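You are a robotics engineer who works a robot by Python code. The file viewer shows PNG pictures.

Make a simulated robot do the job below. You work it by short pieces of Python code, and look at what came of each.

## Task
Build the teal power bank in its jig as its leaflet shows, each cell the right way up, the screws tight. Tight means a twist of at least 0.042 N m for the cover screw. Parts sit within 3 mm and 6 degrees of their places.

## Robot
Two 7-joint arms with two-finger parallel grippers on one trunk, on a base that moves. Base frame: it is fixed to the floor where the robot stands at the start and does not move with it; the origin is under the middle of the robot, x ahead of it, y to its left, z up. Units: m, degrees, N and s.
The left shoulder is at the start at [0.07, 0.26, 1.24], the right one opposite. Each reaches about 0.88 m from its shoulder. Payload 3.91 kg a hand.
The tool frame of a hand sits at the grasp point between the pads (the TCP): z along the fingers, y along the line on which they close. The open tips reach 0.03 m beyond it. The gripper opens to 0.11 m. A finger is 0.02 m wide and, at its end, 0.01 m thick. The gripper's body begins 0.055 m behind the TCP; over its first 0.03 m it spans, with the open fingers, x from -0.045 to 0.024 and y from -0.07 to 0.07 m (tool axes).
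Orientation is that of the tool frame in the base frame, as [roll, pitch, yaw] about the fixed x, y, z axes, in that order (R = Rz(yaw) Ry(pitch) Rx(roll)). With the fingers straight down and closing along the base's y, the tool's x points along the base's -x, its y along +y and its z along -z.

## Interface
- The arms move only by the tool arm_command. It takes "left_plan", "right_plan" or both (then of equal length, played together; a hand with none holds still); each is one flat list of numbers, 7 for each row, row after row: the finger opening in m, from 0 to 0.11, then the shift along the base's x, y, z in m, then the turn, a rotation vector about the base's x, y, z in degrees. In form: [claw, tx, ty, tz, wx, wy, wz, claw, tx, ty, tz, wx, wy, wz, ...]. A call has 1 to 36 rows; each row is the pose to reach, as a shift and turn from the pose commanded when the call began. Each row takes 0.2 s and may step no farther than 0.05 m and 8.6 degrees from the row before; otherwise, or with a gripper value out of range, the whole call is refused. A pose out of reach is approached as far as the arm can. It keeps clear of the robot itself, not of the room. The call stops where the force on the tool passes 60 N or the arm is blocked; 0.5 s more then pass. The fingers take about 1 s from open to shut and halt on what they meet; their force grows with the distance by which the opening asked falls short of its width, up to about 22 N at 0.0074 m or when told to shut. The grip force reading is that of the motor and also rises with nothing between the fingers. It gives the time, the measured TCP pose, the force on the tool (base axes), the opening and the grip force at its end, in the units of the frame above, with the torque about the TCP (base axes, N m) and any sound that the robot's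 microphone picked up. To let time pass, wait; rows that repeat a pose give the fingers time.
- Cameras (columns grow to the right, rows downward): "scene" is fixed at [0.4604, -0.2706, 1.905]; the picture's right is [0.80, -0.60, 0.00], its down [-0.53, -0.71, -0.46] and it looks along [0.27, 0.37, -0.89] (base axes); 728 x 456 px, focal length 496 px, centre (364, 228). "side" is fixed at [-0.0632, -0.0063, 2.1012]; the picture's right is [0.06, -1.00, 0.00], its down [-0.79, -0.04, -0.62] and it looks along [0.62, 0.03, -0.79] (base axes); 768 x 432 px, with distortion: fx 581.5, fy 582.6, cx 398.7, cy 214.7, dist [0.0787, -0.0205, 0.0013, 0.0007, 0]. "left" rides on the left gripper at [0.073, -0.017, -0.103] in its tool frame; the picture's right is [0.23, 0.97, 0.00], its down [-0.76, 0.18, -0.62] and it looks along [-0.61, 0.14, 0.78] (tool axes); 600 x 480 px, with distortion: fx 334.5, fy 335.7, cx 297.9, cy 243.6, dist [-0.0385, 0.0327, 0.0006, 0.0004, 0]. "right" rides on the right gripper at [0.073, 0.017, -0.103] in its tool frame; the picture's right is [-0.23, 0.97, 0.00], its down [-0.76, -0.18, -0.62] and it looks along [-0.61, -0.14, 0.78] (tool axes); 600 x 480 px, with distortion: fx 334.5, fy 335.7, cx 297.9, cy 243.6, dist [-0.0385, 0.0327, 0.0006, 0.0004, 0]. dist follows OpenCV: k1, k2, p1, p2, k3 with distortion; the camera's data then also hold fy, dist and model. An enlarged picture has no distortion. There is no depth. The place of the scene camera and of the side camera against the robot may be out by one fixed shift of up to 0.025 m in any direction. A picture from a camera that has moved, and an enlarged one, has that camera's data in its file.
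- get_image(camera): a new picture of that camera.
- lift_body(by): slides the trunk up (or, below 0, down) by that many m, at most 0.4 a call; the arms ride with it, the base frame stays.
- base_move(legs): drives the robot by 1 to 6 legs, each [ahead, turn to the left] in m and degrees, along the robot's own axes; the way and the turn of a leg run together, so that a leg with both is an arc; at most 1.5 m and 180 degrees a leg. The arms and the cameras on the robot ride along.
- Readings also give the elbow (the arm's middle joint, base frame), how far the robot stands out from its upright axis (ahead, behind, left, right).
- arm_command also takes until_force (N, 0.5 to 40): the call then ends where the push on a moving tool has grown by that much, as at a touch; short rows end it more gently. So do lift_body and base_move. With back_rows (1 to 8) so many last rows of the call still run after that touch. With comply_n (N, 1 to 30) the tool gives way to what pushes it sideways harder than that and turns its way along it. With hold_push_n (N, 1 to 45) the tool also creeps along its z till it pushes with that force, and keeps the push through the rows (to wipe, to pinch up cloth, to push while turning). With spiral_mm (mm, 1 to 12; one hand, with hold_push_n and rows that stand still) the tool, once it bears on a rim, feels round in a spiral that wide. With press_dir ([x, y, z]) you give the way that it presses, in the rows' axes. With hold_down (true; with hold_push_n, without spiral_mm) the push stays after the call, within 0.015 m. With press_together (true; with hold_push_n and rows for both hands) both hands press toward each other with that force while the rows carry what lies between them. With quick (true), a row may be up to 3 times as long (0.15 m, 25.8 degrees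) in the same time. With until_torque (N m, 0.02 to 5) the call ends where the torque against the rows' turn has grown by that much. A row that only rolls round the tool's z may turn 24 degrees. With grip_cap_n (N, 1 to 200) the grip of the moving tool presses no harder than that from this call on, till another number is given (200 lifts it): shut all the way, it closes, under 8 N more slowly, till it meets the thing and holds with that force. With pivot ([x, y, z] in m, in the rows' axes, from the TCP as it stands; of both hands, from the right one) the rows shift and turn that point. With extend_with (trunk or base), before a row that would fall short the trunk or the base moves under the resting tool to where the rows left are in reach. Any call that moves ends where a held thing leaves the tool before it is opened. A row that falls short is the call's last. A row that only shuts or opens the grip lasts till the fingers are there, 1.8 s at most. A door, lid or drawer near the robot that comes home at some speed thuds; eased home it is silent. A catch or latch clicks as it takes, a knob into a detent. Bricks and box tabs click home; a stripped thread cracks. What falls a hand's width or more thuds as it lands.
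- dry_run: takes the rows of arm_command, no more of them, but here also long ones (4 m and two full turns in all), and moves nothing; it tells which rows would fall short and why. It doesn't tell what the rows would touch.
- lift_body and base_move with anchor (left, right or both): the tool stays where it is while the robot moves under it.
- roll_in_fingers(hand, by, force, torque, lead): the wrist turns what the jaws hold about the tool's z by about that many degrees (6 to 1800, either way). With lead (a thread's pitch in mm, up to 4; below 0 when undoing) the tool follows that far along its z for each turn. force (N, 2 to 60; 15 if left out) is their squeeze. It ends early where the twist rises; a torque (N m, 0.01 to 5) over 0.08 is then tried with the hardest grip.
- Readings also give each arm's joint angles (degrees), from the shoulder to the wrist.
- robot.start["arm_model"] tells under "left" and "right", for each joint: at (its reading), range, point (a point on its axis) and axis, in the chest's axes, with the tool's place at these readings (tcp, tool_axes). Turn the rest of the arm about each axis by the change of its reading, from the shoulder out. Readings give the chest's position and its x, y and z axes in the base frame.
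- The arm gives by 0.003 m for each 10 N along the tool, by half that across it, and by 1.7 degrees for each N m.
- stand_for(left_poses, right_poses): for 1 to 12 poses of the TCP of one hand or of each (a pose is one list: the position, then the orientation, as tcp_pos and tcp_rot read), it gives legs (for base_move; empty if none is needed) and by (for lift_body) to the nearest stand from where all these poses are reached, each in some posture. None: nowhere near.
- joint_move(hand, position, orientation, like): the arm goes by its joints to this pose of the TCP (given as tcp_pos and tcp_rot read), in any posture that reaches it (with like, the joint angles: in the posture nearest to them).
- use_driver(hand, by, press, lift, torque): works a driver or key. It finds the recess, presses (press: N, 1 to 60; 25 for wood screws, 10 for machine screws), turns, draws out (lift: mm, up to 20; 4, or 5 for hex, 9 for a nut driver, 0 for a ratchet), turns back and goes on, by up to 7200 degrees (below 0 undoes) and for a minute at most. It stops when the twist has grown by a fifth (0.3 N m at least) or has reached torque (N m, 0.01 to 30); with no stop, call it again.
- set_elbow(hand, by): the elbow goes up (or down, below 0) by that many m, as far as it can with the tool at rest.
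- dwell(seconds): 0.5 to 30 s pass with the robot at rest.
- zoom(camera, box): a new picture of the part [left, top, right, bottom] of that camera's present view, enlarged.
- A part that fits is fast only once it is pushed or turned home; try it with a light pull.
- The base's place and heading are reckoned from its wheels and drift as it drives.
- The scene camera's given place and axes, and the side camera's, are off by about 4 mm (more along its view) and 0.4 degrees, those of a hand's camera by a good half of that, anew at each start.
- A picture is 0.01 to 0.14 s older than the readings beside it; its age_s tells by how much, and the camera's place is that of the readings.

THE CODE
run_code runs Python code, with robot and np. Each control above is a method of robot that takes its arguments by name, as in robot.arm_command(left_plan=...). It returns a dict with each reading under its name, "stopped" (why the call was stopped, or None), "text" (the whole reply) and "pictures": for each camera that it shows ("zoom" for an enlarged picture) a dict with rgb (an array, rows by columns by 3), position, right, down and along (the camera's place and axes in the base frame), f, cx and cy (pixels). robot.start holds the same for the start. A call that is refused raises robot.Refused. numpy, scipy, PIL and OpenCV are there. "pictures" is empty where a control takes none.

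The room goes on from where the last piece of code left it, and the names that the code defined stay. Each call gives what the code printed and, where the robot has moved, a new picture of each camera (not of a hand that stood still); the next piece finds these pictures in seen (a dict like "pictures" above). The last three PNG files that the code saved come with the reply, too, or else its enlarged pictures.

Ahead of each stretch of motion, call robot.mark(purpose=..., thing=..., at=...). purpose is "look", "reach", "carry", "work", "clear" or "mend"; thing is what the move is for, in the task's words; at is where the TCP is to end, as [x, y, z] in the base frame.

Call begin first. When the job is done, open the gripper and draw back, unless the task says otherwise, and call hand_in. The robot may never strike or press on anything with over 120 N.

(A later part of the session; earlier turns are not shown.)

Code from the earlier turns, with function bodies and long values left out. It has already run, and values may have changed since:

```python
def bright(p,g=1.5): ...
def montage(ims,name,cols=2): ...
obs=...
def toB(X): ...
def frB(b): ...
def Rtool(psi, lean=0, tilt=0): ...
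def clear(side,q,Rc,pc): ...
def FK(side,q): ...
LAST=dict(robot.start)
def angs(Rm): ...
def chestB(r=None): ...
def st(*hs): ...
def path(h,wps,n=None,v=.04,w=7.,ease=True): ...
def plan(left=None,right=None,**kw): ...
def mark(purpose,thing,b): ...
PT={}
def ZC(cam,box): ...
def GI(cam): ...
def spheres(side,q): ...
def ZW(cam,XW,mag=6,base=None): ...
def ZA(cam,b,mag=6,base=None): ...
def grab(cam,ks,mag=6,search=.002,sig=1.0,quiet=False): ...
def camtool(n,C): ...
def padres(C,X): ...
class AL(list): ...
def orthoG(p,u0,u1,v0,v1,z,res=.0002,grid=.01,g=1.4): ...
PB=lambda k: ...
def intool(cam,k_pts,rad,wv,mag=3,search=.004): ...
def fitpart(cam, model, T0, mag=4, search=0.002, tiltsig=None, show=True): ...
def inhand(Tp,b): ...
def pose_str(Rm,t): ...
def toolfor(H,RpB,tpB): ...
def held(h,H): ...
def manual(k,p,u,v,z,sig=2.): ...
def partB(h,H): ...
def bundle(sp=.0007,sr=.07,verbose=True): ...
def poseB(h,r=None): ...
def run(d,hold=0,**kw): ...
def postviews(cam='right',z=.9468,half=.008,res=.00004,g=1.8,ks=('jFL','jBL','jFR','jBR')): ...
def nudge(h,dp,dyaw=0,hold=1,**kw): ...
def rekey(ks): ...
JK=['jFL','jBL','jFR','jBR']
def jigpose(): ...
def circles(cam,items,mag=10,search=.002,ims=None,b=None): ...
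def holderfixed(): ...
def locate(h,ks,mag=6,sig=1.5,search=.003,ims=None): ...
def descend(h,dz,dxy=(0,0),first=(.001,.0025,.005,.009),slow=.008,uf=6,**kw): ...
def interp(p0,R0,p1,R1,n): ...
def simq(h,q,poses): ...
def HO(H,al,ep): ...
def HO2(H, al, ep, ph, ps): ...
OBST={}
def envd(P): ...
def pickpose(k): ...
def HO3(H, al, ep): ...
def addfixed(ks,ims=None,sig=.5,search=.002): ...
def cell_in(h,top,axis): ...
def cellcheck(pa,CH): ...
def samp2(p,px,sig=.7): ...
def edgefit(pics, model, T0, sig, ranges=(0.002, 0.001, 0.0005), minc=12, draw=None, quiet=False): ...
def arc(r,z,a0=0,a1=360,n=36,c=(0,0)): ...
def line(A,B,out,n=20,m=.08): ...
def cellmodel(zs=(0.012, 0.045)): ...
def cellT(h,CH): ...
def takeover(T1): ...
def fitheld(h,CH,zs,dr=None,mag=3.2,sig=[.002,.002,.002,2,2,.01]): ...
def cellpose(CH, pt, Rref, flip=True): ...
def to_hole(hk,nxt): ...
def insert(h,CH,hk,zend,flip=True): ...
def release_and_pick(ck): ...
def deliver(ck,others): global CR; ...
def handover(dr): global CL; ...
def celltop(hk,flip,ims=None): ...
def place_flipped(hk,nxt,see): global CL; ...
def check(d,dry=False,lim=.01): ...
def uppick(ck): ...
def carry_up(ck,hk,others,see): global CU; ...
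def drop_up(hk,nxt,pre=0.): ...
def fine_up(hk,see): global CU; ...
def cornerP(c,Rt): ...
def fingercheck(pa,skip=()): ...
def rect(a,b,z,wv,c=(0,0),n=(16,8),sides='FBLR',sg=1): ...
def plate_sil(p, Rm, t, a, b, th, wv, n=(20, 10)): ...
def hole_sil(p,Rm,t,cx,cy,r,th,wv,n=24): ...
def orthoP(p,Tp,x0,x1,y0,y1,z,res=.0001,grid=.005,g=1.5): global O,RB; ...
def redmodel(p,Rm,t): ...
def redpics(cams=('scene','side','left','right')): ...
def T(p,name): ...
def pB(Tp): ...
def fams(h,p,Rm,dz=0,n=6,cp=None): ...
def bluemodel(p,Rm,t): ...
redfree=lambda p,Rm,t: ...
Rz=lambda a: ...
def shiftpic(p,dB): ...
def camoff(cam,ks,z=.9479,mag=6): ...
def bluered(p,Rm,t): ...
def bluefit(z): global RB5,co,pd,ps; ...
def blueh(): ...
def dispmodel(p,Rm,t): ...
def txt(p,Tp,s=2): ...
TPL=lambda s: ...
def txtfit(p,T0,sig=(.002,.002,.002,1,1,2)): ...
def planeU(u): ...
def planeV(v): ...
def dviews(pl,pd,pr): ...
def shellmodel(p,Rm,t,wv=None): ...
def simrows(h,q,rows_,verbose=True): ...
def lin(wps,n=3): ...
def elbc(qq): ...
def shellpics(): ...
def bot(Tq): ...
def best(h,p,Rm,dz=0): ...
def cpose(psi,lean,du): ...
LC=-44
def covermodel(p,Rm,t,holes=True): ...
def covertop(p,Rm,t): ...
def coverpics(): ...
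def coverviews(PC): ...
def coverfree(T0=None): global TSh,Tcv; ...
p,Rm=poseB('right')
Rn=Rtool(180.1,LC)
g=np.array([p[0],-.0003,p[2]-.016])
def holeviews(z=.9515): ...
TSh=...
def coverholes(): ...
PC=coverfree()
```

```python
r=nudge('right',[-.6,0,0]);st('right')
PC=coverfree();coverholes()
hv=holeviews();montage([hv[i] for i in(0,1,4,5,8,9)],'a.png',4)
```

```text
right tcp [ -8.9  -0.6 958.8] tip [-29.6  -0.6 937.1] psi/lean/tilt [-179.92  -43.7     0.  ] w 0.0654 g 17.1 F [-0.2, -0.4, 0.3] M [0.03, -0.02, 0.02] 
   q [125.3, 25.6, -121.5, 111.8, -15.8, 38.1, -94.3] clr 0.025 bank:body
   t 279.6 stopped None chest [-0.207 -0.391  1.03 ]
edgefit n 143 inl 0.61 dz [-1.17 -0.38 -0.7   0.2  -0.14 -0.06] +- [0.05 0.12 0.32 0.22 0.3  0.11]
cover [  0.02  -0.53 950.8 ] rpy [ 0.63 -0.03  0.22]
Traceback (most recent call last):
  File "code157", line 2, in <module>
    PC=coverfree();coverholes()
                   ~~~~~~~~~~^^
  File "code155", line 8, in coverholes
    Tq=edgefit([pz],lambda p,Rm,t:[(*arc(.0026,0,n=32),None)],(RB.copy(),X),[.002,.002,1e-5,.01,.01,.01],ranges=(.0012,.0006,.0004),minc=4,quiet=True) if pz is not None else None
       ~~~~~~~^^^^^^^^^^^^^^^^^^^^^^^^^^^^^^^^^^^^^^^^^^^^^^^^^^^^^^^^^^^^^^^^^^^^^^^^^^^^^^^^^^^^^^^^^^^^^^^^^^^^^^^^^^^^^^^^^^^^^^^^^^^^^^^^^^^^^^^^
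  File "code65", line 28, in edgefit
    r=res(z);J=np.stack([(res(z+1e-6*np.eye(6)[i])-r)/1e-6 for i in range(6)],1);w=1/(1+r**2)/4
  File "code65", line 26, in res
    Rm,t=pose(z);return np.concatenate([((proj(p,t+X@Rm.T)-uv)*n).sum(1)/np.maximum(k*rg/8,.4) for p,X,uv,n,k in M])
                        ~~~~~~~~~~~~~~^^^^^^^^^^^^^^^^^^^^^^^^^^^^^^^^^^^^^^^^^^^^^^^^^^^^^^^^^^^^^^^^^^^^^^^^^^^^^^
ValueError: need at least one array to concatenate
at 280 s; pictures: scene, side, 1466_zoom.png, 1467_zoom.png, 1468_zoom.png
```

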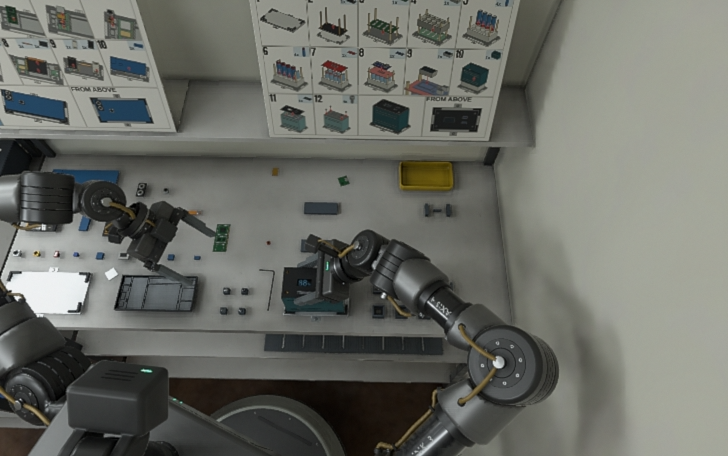

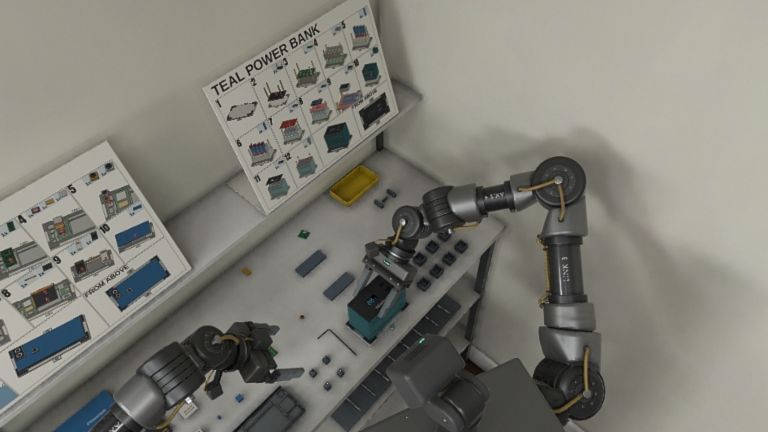

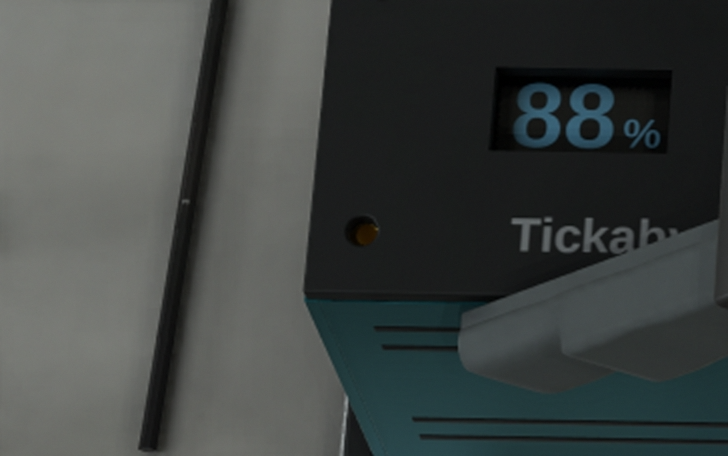

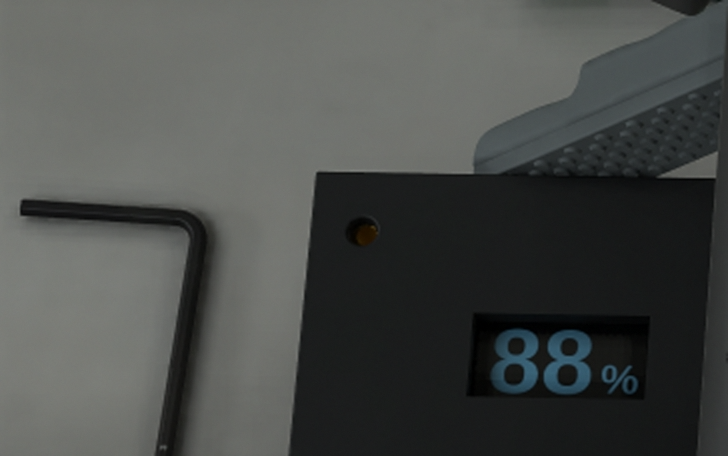

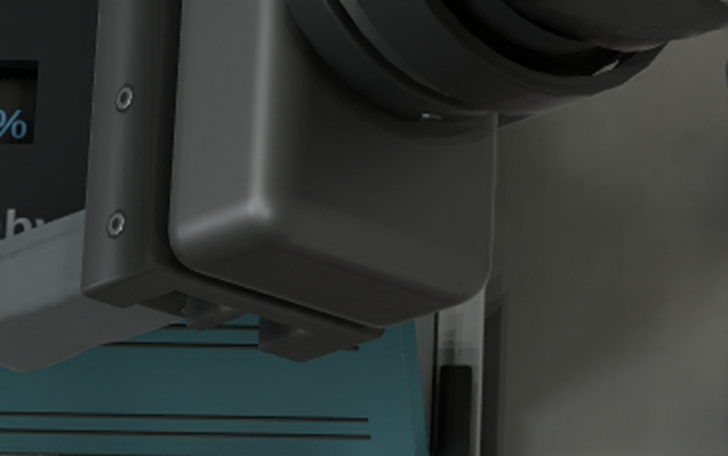

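```python
def coverholes(ks=JK,cams=('scene','side')):
    out={}
    for cam in cams:
        Q=GI(cam)
        for k in ks:
            X=frB(np.r_[PB(k)[:2],.9515]);pz=ZW(cam,X,12,Q)
            try:
                Tq=edgefit([pz],lambda p,Rm,t:[(*arc(.0026,0,n=32),None)],(RB.copy(),X),[.002,.002,1e-5,.01,.01,.01],ranges=(.0012,.0006,.0004),minc=4,quiet=True)
                out[cam,k]=np.round((toB(Tq[1])-PB(k))[:2]*1e3,2).tolist()
            except Exception: pass
    print(out);return out
coverholes(['jFL','jBL'])
hv=holeviews();montage([hv[i] for i in(0,1,4,5,8,9)],'a.png',4)
ims=[]
for cam in('scene','side'):
    Q=GI(cam);ims+= [bright(ZW(cam,PT['sFR'],20,Q),1.6)]
ims+=[bright(ZA('left',PB('sFR')-[0,0,.004],6),1.5),bright(ZC('scene',[343,91,367,106]),1.3)]
montage(ims,'b.png',2);print([(k,np.round(PB(k)*1e3,2),len(obs[k])) for k in('sFL','sFR','sBL','sBR')])
```

```text
{('scene', 'jFL'): [-0.5, -0.65], ('scene', 'jBL'): [-0.41, -0.61], ('side', 'jFL'): [-0.23, -0.52], ('side', 'jBL'): [-0.18, -0.52]}
[('sFL', array([-199.44,  -35.09,  867.47]), 6), ('sFR', array([-159.4 ,  -34.92,  867.41]), 6), ('sBL', array([-199.53,    9.93,  867.62]), 7), ('sBR', array([-159.49,    9.96,  867.56]), 7)]
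at 280 s; pictures: a.png, b.png
```

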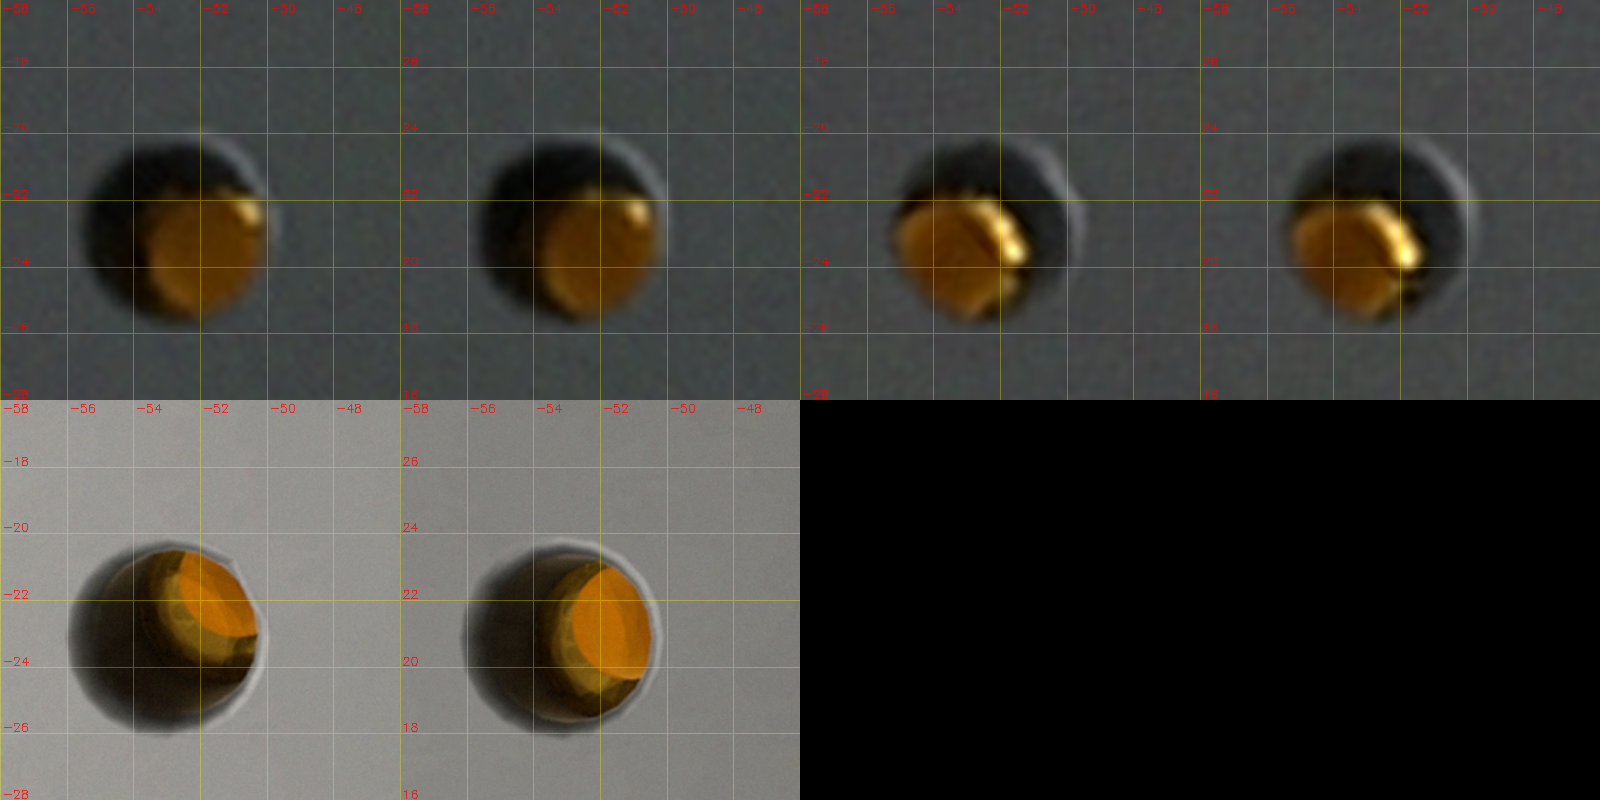

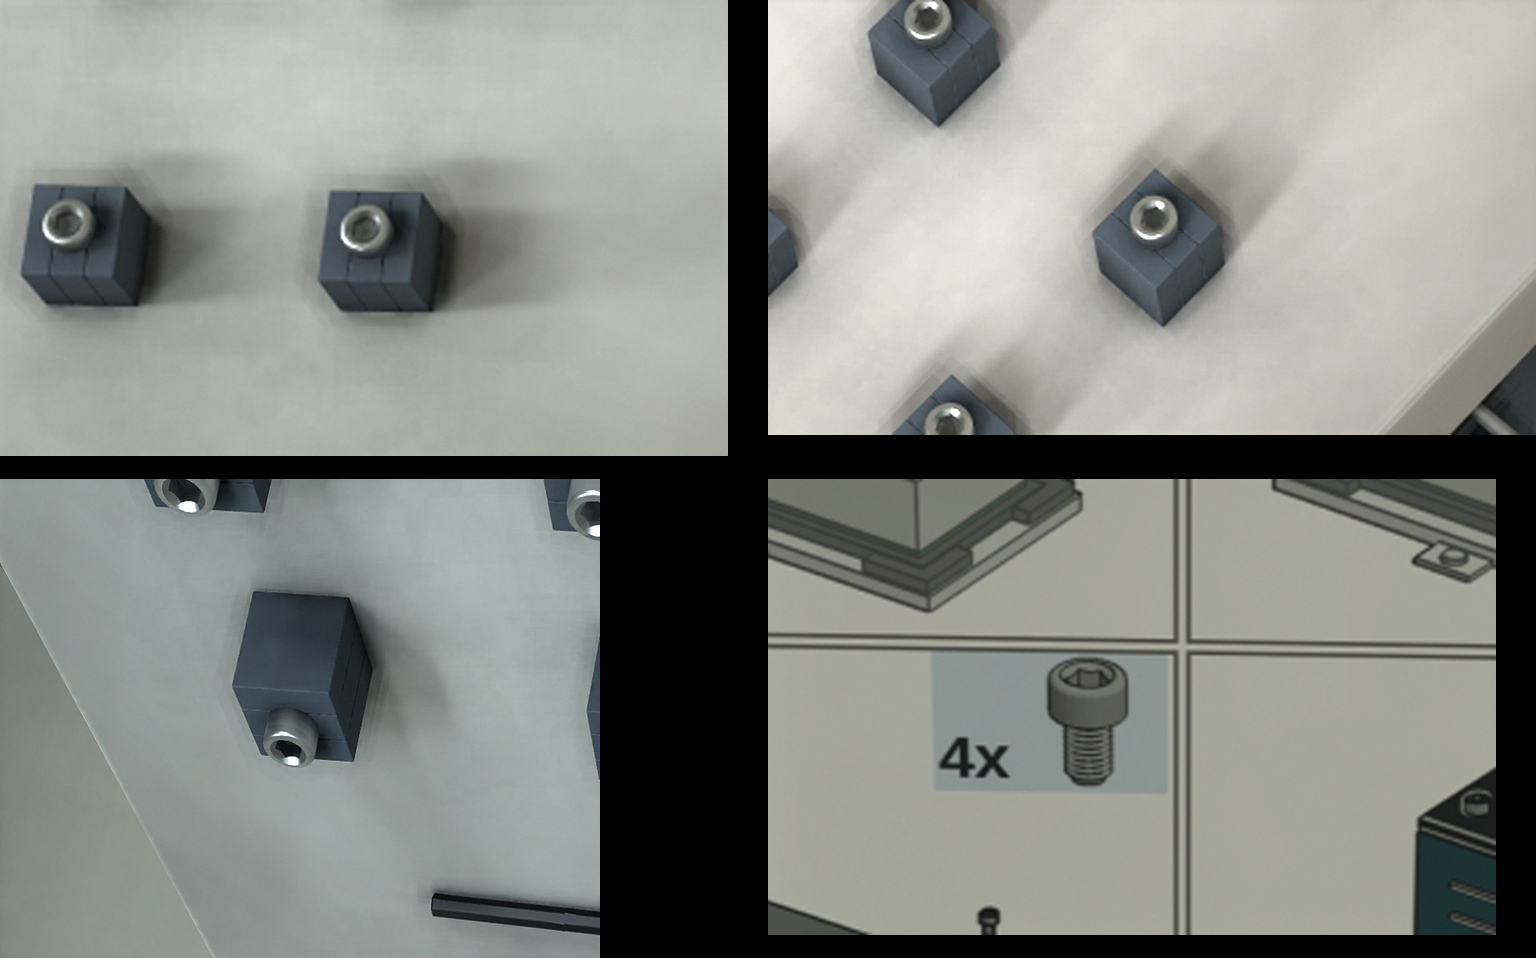

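```python
r=nudge('right',[.3,.5,0]);st('right')
coverholes(['jFL','jBL'])
hv=holeviews();montage([hv[i] for i in(0,1,4,5)],'a.png',4)
```

```text
right tcp [ -8.5  -0.4 958.8] tip [-29.2  -0.4 937.1] psi/lean/tilt [-179.92  -43.7     0.  ] w 0.0654 g 17.5 F [-0.9, 1.0, -0.2] M [0.08, 0.07, 0.0] 
   q [125.3, 25.6, -121.5, 111.8, -15.8, 38.2, -94.4] clr 0.025 bank:body
   t 280.1 stopped None chest [-0.207 -0.391  1.03 ]
{('scene', 'jFL'): [0.09, -0.46], ('scene', 'jBL'): [0.14, -0.44], ('side', 'jFL'): [0.34, -0.4], ('side', 'jBL'): [0.35, -0.4]}
at 280 s; pictures: scene, side, a.png
```

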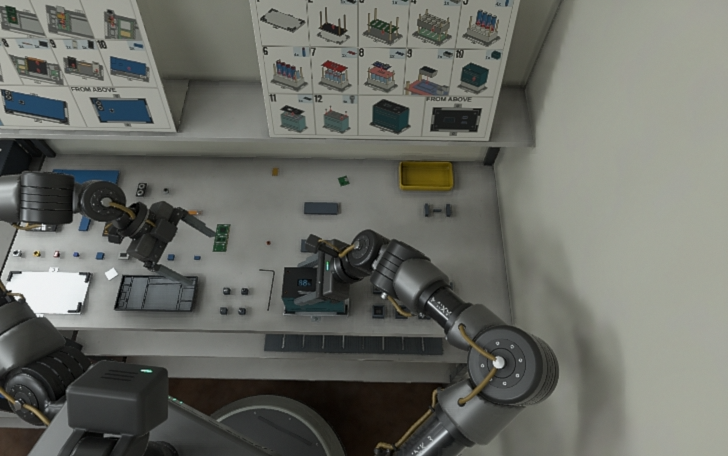

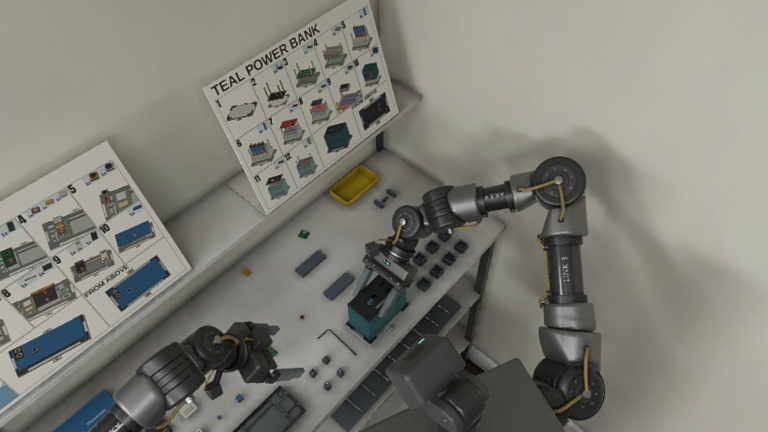

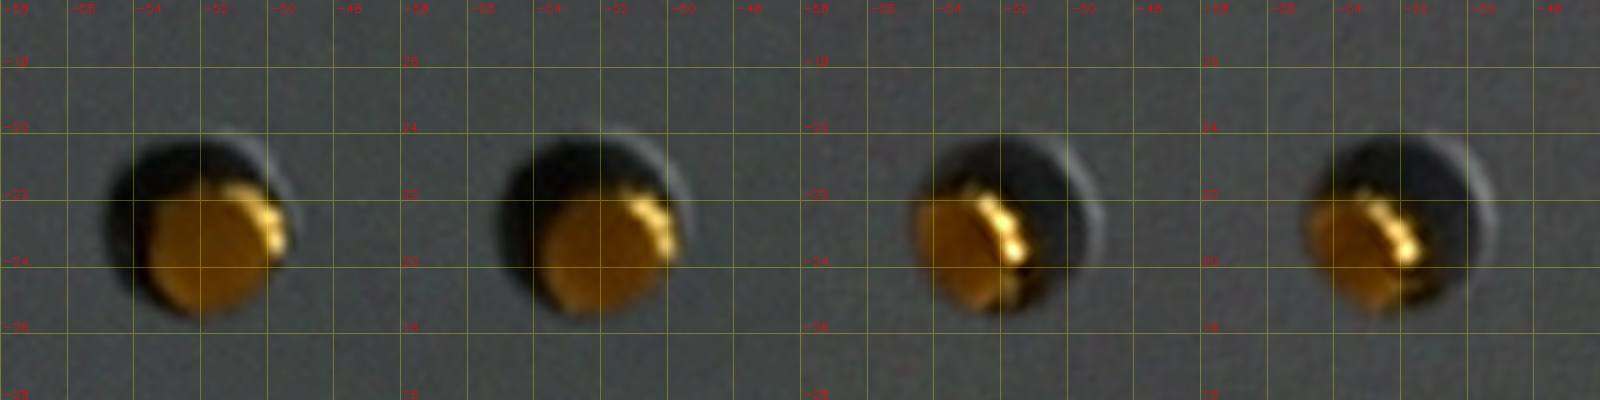

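```python
OBST['bank']=(np.array([-.0615,-.033,.85]),np.array([.063,.0335,.9516]))
RV=Rtool(90,0);SKS=['sFR','sFL','sBR','sBL']
pl_,Rl=poseB('left');p,Rm=poseB('right');print(pl_,angs(Rl))
Lobs=pl_+[-.14,.027,.004]
s0=PB('sFR');hv0=np.array([s0[0],s0[1],s0[2]+.03+.012])
wpR=[(p+[0,0,.036],Rtool(180,-40),.084,.02),(np.array([-.06,-.01,1.005]),Rtool(140,-18),.06),(hv0+[.02,.003,.07],Rtool(97,-2),.025),(hv0,RV,.02,.025)]
d=plan(left=[(Lobs,Rl,None),(Lobs,Rl,None)],right=wpR)
dl=path('left',[(Lobs,Rl,None)],n=8);d['left']=dl+[dl[-1]]*(len(d['right'])-8)
check(d,dry=True,lim=.015);fingercheck(d['right'][3:])
Rc,pc=chestB();ql=simrows('left',np.array(LAST['left_joint angles']),dl,False);qr=simrows('right',np.array(LAST['right_joint angles']),d['right'],False)
def armgap(ql,qr):
    (A,na),(B_,nb)=spheres('left',ql),spheres('right',qr);D=np.linalg.norm(A[:,None,:3]-B_[None,:,:3],axis=2)-A[:,None,3]-B_[None,:,3]
    t,Rr,_,_=FK('left',ql);F_=np.array([t+Rr@[0,y,z] for y in(-.056,.056) for z in(.025,0,-.03)]);return round(D.min(),3),round((np.linalg.norm(F_[:,None]-B_[None,:,:3],axis=2)-B_[None,:,3]-.012).min(),3)
for k in SKS:
    s=PB(k)
    for dz in(.03,.13):
        q_=simrows('right',qr,lin([(hv0,RV),(s+[0,0,dz],RV)]),False);print(k,dz,np.round(q_),armgap(ql,q_),clear('right',q_,Rc,pc))
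```

```text
[-0.2441  0.0411  0.9972] [165.1486  40.2001  -0.0583]
sim left 20 rows, worst (0.085, 'shelf:j6', 7) end q [ 142.   82. -105.  129.  -71.   47.   77.] unreached []
sim right 20 rows, worst (0.032, 'bank:body', 0) end q [ 136.  -16. -109.  106.  -45.   34.   15.] unreached []
arms (0.197, 'body', 'j6', 19)
dry: every row is in reach
finger clearance (0.01, 'bank', 8)
sFR 0.03 [ 135.  -16. -109.  107.  -45.   32.   15.] (np.float64(0.196), np.float64(0.155)) (0.04041567657074275, 'bank:body')
sFR 0.13 [ 145.  -12. -105.  101.  -48.   47.   11.] (np.float64(0.189), np.float64(0.175)) (0.11182363985828866, 'bank:body')
sFL 0.03 [ 136.  -21. -107.  102.  -45.   34.   17.] (np.float64(0.159), np.float64(0.116)) (0.07909091634183052, 'bank:body')
sFL 0.13 [ 146.  -17. -103.   96.  -48.   49.   12.] (np.float64(0.152), np.float64(0.141)) (0.1338171603020117, 'bank:body')
sBR 0.03 [ 134.  -19. -114.   97.  -45.   36.    8.] (np.float64(0.183), np.float64(0.151)) (0.040533799060197655, 'bank:body')
sBR 0.13 [ 144.  -16. -110.   91.  -48.   51.    4.] (np.float64(0.178), np.float64(0.171)) (0.11198720715948635, 'bank:body')
sBL 0.03 [120. -22. -95.  87. -74.  28.  -2.] (np.float64(0.145), np.float64(0.111)) (0.07847616577709718, 'bank:body')
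sBL 0.13 [ 145.  -21. -109.   86.  -48.   53.    5.] (np.float64(0.14), np.float64(0.136)) (0.11212780998574956, 'shelf:cam')
at 280 s; pictures: scene, side
```

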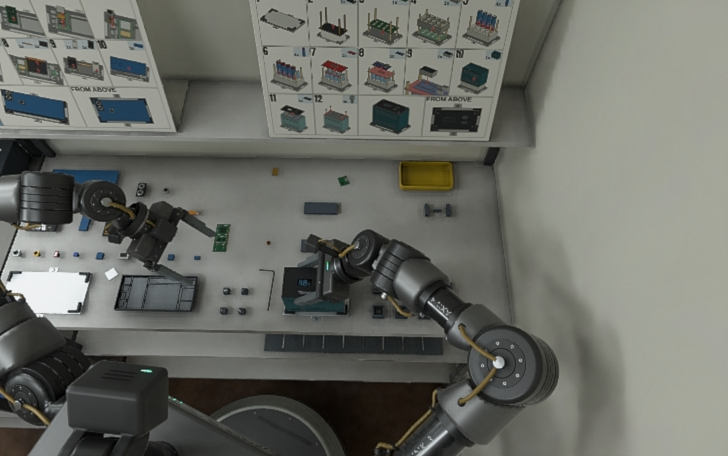

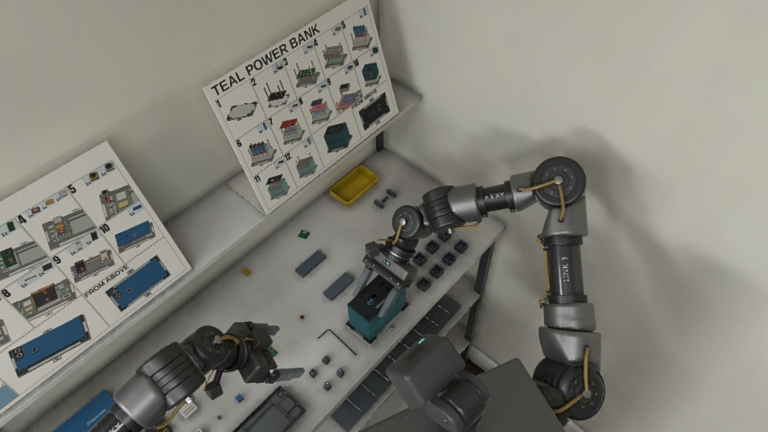

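```python
Lobs=pl_+[-.088,.017,.003]
mark('clear','black cover',p+[0,0,.036])
r=run({'right':[(p,Rm,.077)]},hold=1)
coverholes(['jFL','jBL'])
p,Rm=poseB('right')
wpR=[(p+[0,0,.038],Rtool(180,-40),.084,.02),(np.array([-.075,-.012,1.01]),Rtool(135,-16),.055),(hv0+[.012,.002,.07],Rtool(96,-2),.025),(hv0,RV,.02,.025)]
dR=path('right',wpR);dl=path('left',[(Lobs,Rl,None)],n=7);d={'right':dR,'left':dl+[dl[-1]]*(len(dR)-7)}
check(d,dry=False,lim=.015);fingercheck(d['right'][3:])
mark('reach','cover screw',s0+[0,0,.027])
r=run(d,hold=1);st()
coverholes()
hv=holeviews();montage(hv[:8],'a.png',4)
```

```text
{('scene', 'jFL'): [0.27, -0.43], ('scene', 'jBL'): [0.22, -0.42], ('side', 'jFL'): [0.47, -0.37], ('side', 'jBL'): [0.51, -0.34]}
sim right 20 rows, worst (0.032, 'bank:body', 0) end q [ 136.  -16. -108.  106.  -45.   34.   15.] unreached []
sim left 20 rows, worst (0.092, 'shelf:j6', 6) end q [ 138.   77. -105.  134.  -60.   41.   89.] unreached []
arms (0.145, 'body', 'j6', 19)
finger clearance (0.017, 'bank', 1)
left tcp [-331.9   58.4  998.9] tip [-313.1   53.5  976. ] psi/lean/tilt [165.15  40.2   -0.06] w 0.0994 g 0.0 F [0.2, -0.4, 0.3] M [-0.02, -0.02, 0.0] 
   q [136.5, 76.8, -102.7, 133.7, -60.4, 41.1, 88.6] clr 0.092 shelf:j6
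right tcp [-160.3  -35.2  909.3] tip [-160.2  -35.3  879.3] psi/lean/tilt [90.09  0.3  -0.3 ] w 0.0199 g 0.2 F [-0.2, 0.5, -0.2] M [-0.01, 0.01, -0.01] 
   q [136.6, -15.9, -108.5, 106.3, -45.3, 34.0, 15.0] clr 0.046 bank:body
   t 285.7 stopped None chest [-0.207 -0.391  1.03 ]
{('scene', 'jBL'): [-1.36, 1.21], ('scene', 'jFR'): [-0.77, -1.31], ('scene', 'jBR'): [-0.17, -0.43]}
at 286 s; pictures: scene, right, left, side, a.png
```

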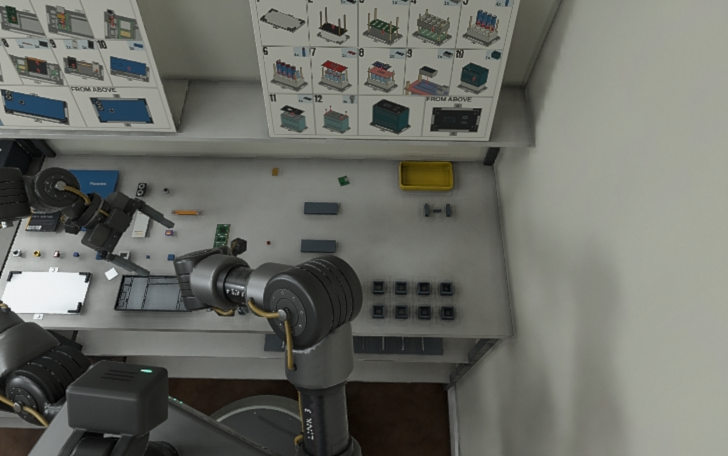

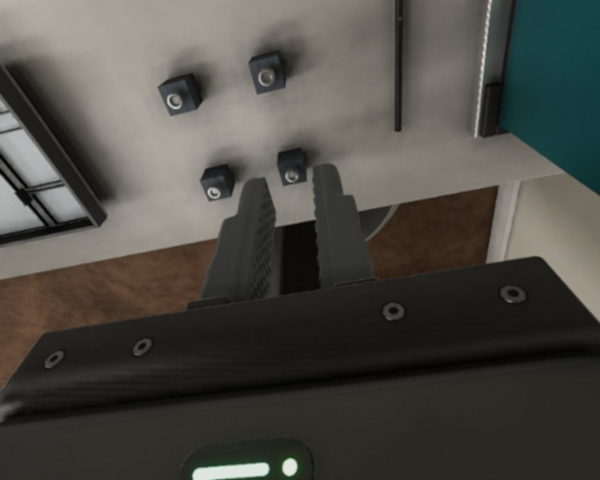

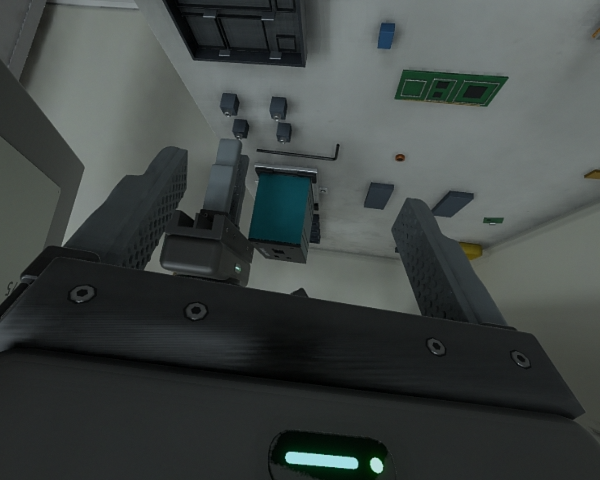

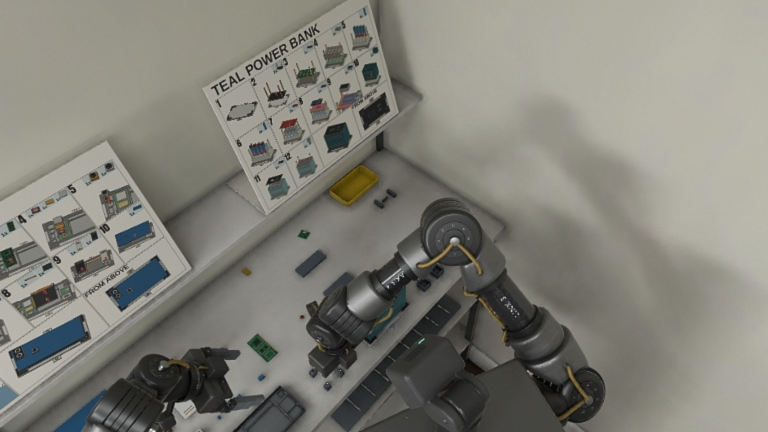

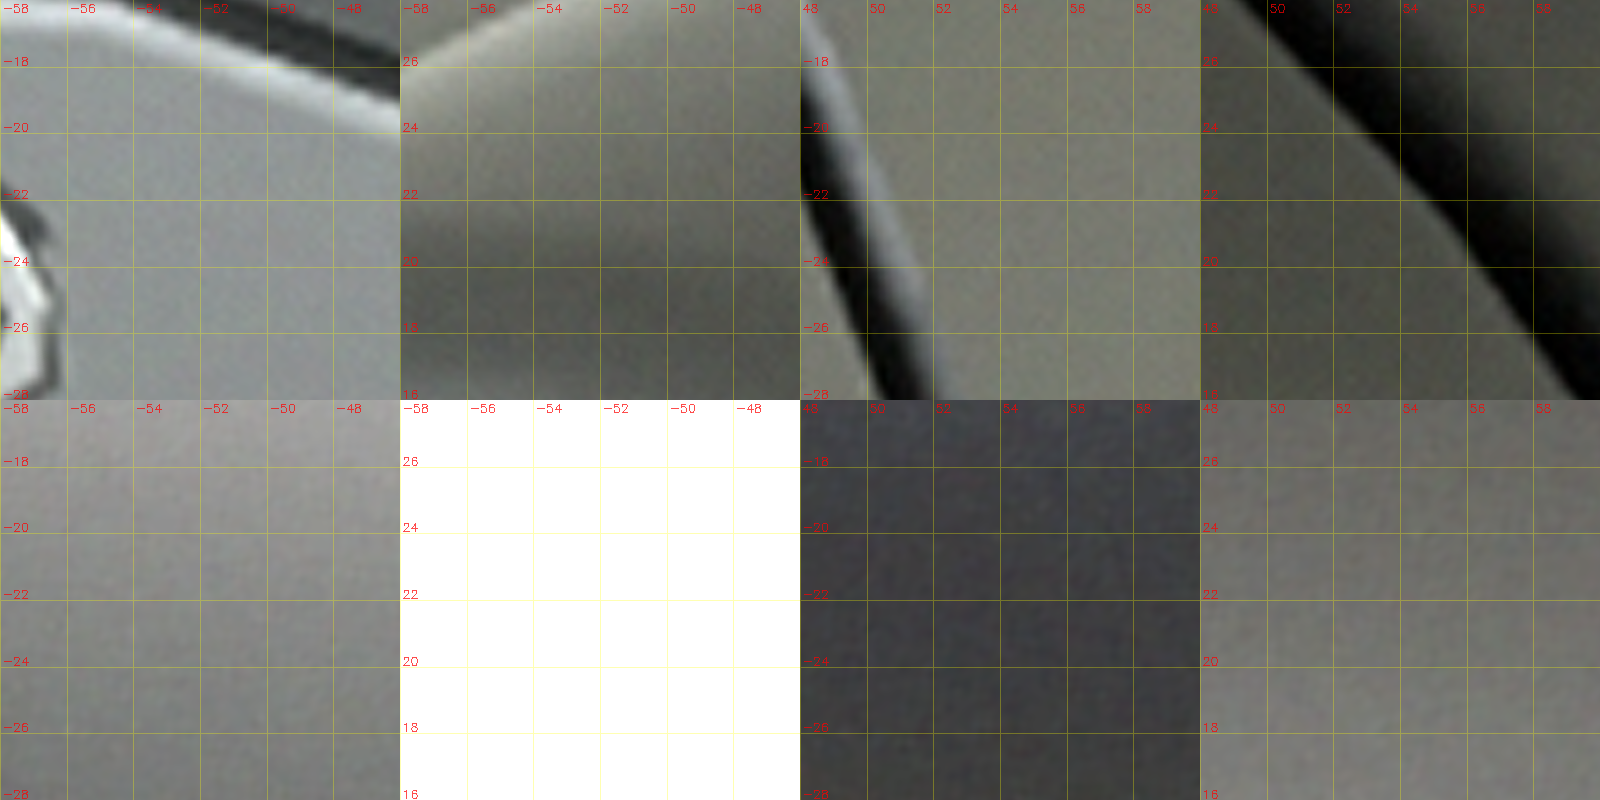

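```python
ims=[];locate('right',SKS,mag=6,ims=ims);st('right')
ims2=[];locate('left',['sFL','sBL','sBR','sFR','orange','boltB'],mag=8,ims=ims2);st('left')
pl=ZA('left',s0+[0,0,.004],8);pr=ZA('right',s0,5)
def planeUz(u,z0): return (RB@np.array([[0,0,1],[1,0,0],[0,1,0.]]),frB(np.array([u,0,z0])))
montage([bright(pl,1.6),bright(pr,1.4),orthoP(pl,planeUz(s0[0],.8),s0[1]-.016,s0[1]+.016,.055,.09,0,.00006,.002,2),orthoG(pr,s0[0]-.02,s0[0]+.02,s0[1]-.015,s0[1]+.015,s0[2],.00006,.002,1.6)],'a.png',2)
```

```text
located by 0 of 4
right tcp [-160.3  -35.2  909.3] tip [-160.2  -35.3  879.3] psi/lean/tilt [90.09  0.3  -0.3 ] w 0.0199 g 0.2 F [-0.2, 0.5, -0.2] M [-0.01, 0.01, -0.01] 
   q [136.6, -15.9, -108.5, 106.3, -45.3, 34.0, 15.0] clr 0.046 bank:body
   t 285.7 stopped None chest [-0.207 -0.391  1.03 ]
located by 1 of 6
left tcp [-331.5   59.1  998.3] tip [-312.8   54.1  975.4] psi/lean/tilt [165.16  40.21  -0.07] w 0.0994 g 0.0 F [0.2, -0.4, 0.3] M [-0.02, -0.02, 0.0] 
   q [136.5, 76.8, -102.7, 133.7, -60.4, 41.1, 88.6] clr 0.092 shelf:j6
   t 285.7 stopped None chest [-0.207 -0.391  1.03 ]
at 286 s; pictures: a.png
```

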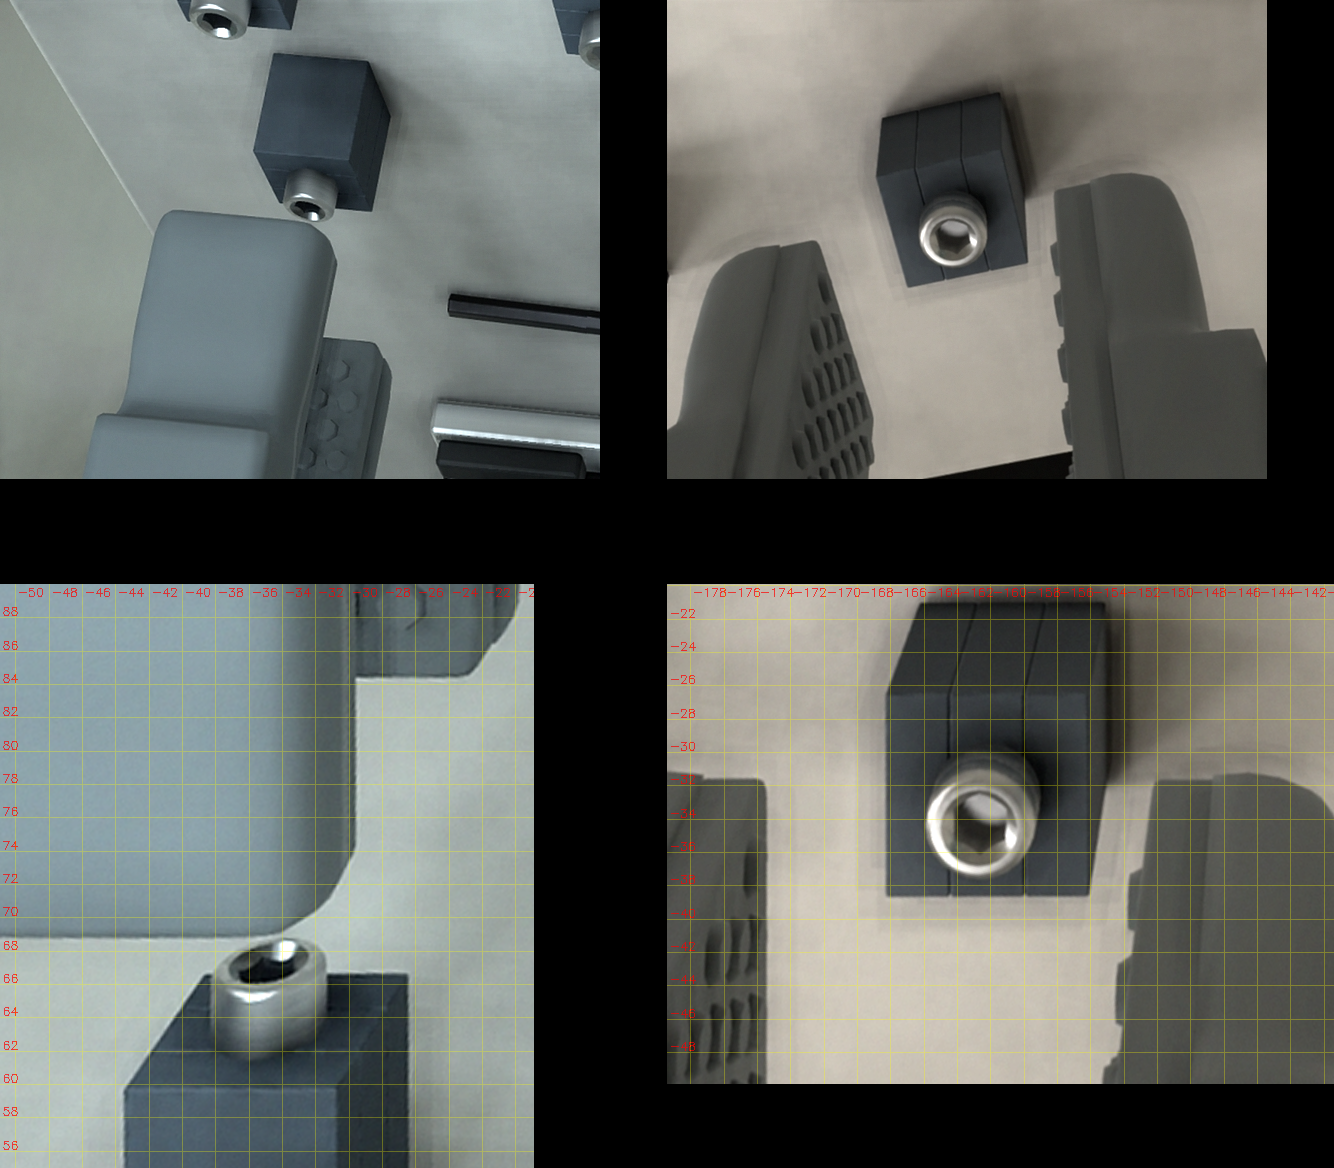

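```python
SP={k:PB(k).copy() for k in SKS};sm=np.mean(list(SP.values()),0)
for k in SP: SP[k][2]=sm[2]
def headsoff(ks,cam='right',zsig=.002,draw=None):
    Q=GI(cam);ps_=[ZA(cam,SP[k],6,Q) for k in ks]
    def model(p,Rm,t):
        o=[]
        for k in ks:
            c=SP[k]-sm;cc=Rm.T@(p['position']-t)-c;a=np.degrees(np.arctan2(cc[1],cc[0]))
            o.append((*arc(.0034,-.0003,a+85,a+275,24,c[:2]),[-1,-1,-1]))
        return o
    Tq=edgefit([x for x in ps_ if x is not None],model,(RB.copy(),frB(sm)),[.002,.002,zsig,.1,.1,.3 if len(ks)>1 else .01],ranges=(.0015,.0008,.0004),draw=draw,quiet=True)
    return toB(Tq[1])-sm
dr=[];off=headsoff(SKS,draw=dr);print(np.round(off*1e3,2));montage(dr,'a.png',2)
p,Rm=poseB('right');print('screw in tool',np.round(Rm.T@(SP['sFR']+off-p)*1e3,2))
# cube top height and head height from the left view
```

```text
[-1.08  0.97  0.06]
screw in tool [ 1.41 -0.35 41.79]
at 286 s; pictures: a.png
```

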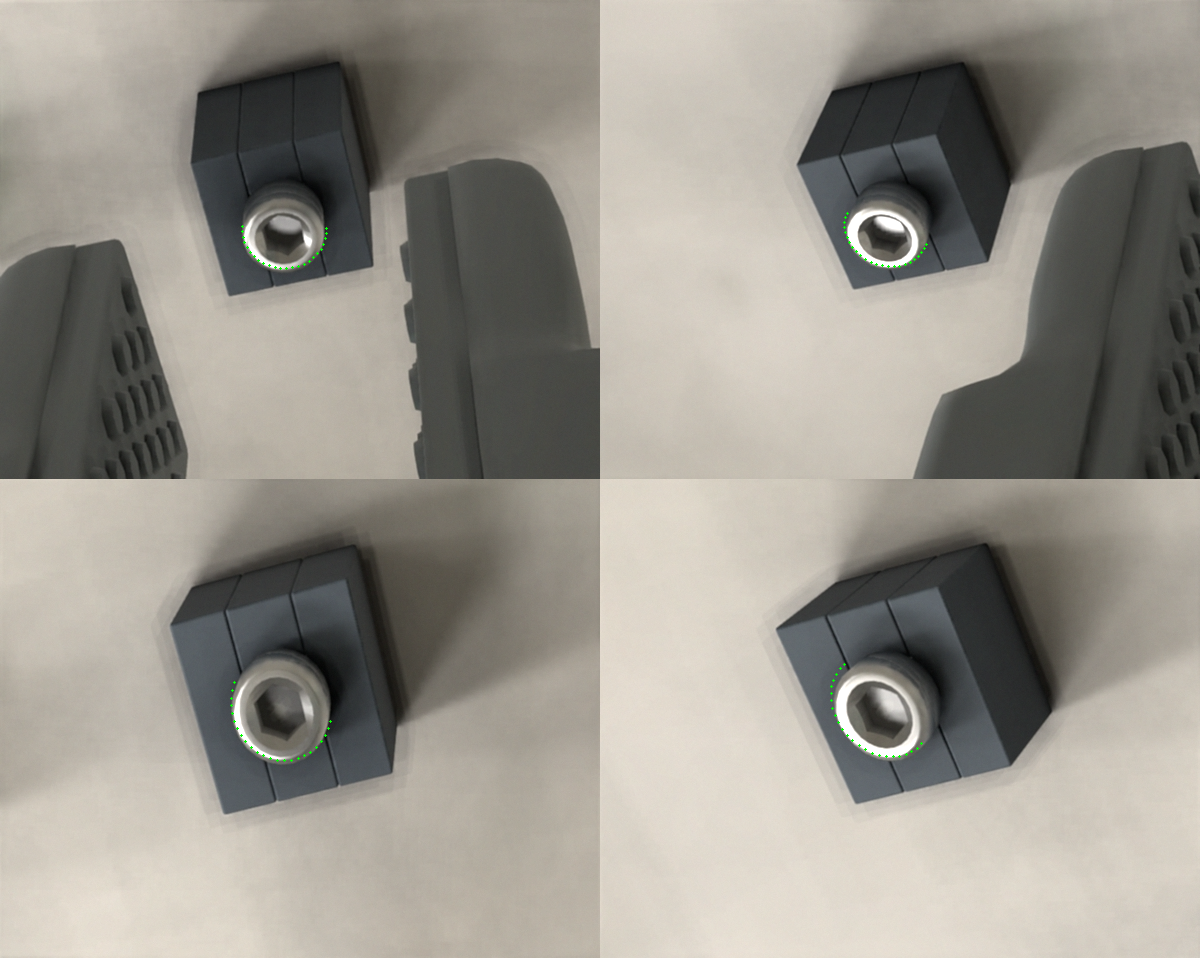

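```python
def screwtool(k,ks):
    off=headsoff(ks,zsig=.002 if len(ks)>2 else .0007);p,Rm=poseB('right');x=Rm.T@(SP[k]+off-p);print('off',np.round(off*1e3,2),'screw in tool',np.round(x*1e3,2));return x
p,Rm=poseB('right');g=p+Rm@(np.array([.0015,-.00035,.0418])-[0,0,.0269])
r=run({'right':[(g+[0,0,z],RV,w) for z,w in((.009,.017),(.004,.015),(.0012,.015),(0,.015))]},until_force=3,hold=1);st('right')
x=screwtool('sFR',SKS)
def pickviews(k):
    s=SP[k];pl=ZA('left',s,8);pr=ZA('right',s,6);p,Rm=poseB('right')
    return [bright(pl,1.6),bright(pr,1.4),orthoP(pl,planeUz(s[0],.8),s[1]-.018,s[1]+.018,.055,.08,0,.00006,.002,2),orthoG(pr,s[0]-.02,s[0]+.02,s[1]-.013,s[1]+.015,p[2]-.03,.00006,.002,1.6)]
montage(pickviews('sFR'),'a.png',2)
```

```text
right tcp [-160.6  -33.7  893.7] tip [-160.8  -33.6  863.7] psi/lean/tilt [89.99 -0.2   0.3 ] w 0.0147 g 0.0 F [-0.1, -1.0, 0.3] M [0.01, 0.0, -0.01] 
   q [134.6, -16.4, -109.5, 106.7, -44.9, 31.4, 15.1] clr 0.039 bank:body
   t 286.9 stopped None chest [-0.207 -0.391  1.03 ]
off [-1.4  -0.12 -0.22] screw in tool [-1.42 -0.02 26.51]
at 287 s; pictures: scene, right, side, a.png
```

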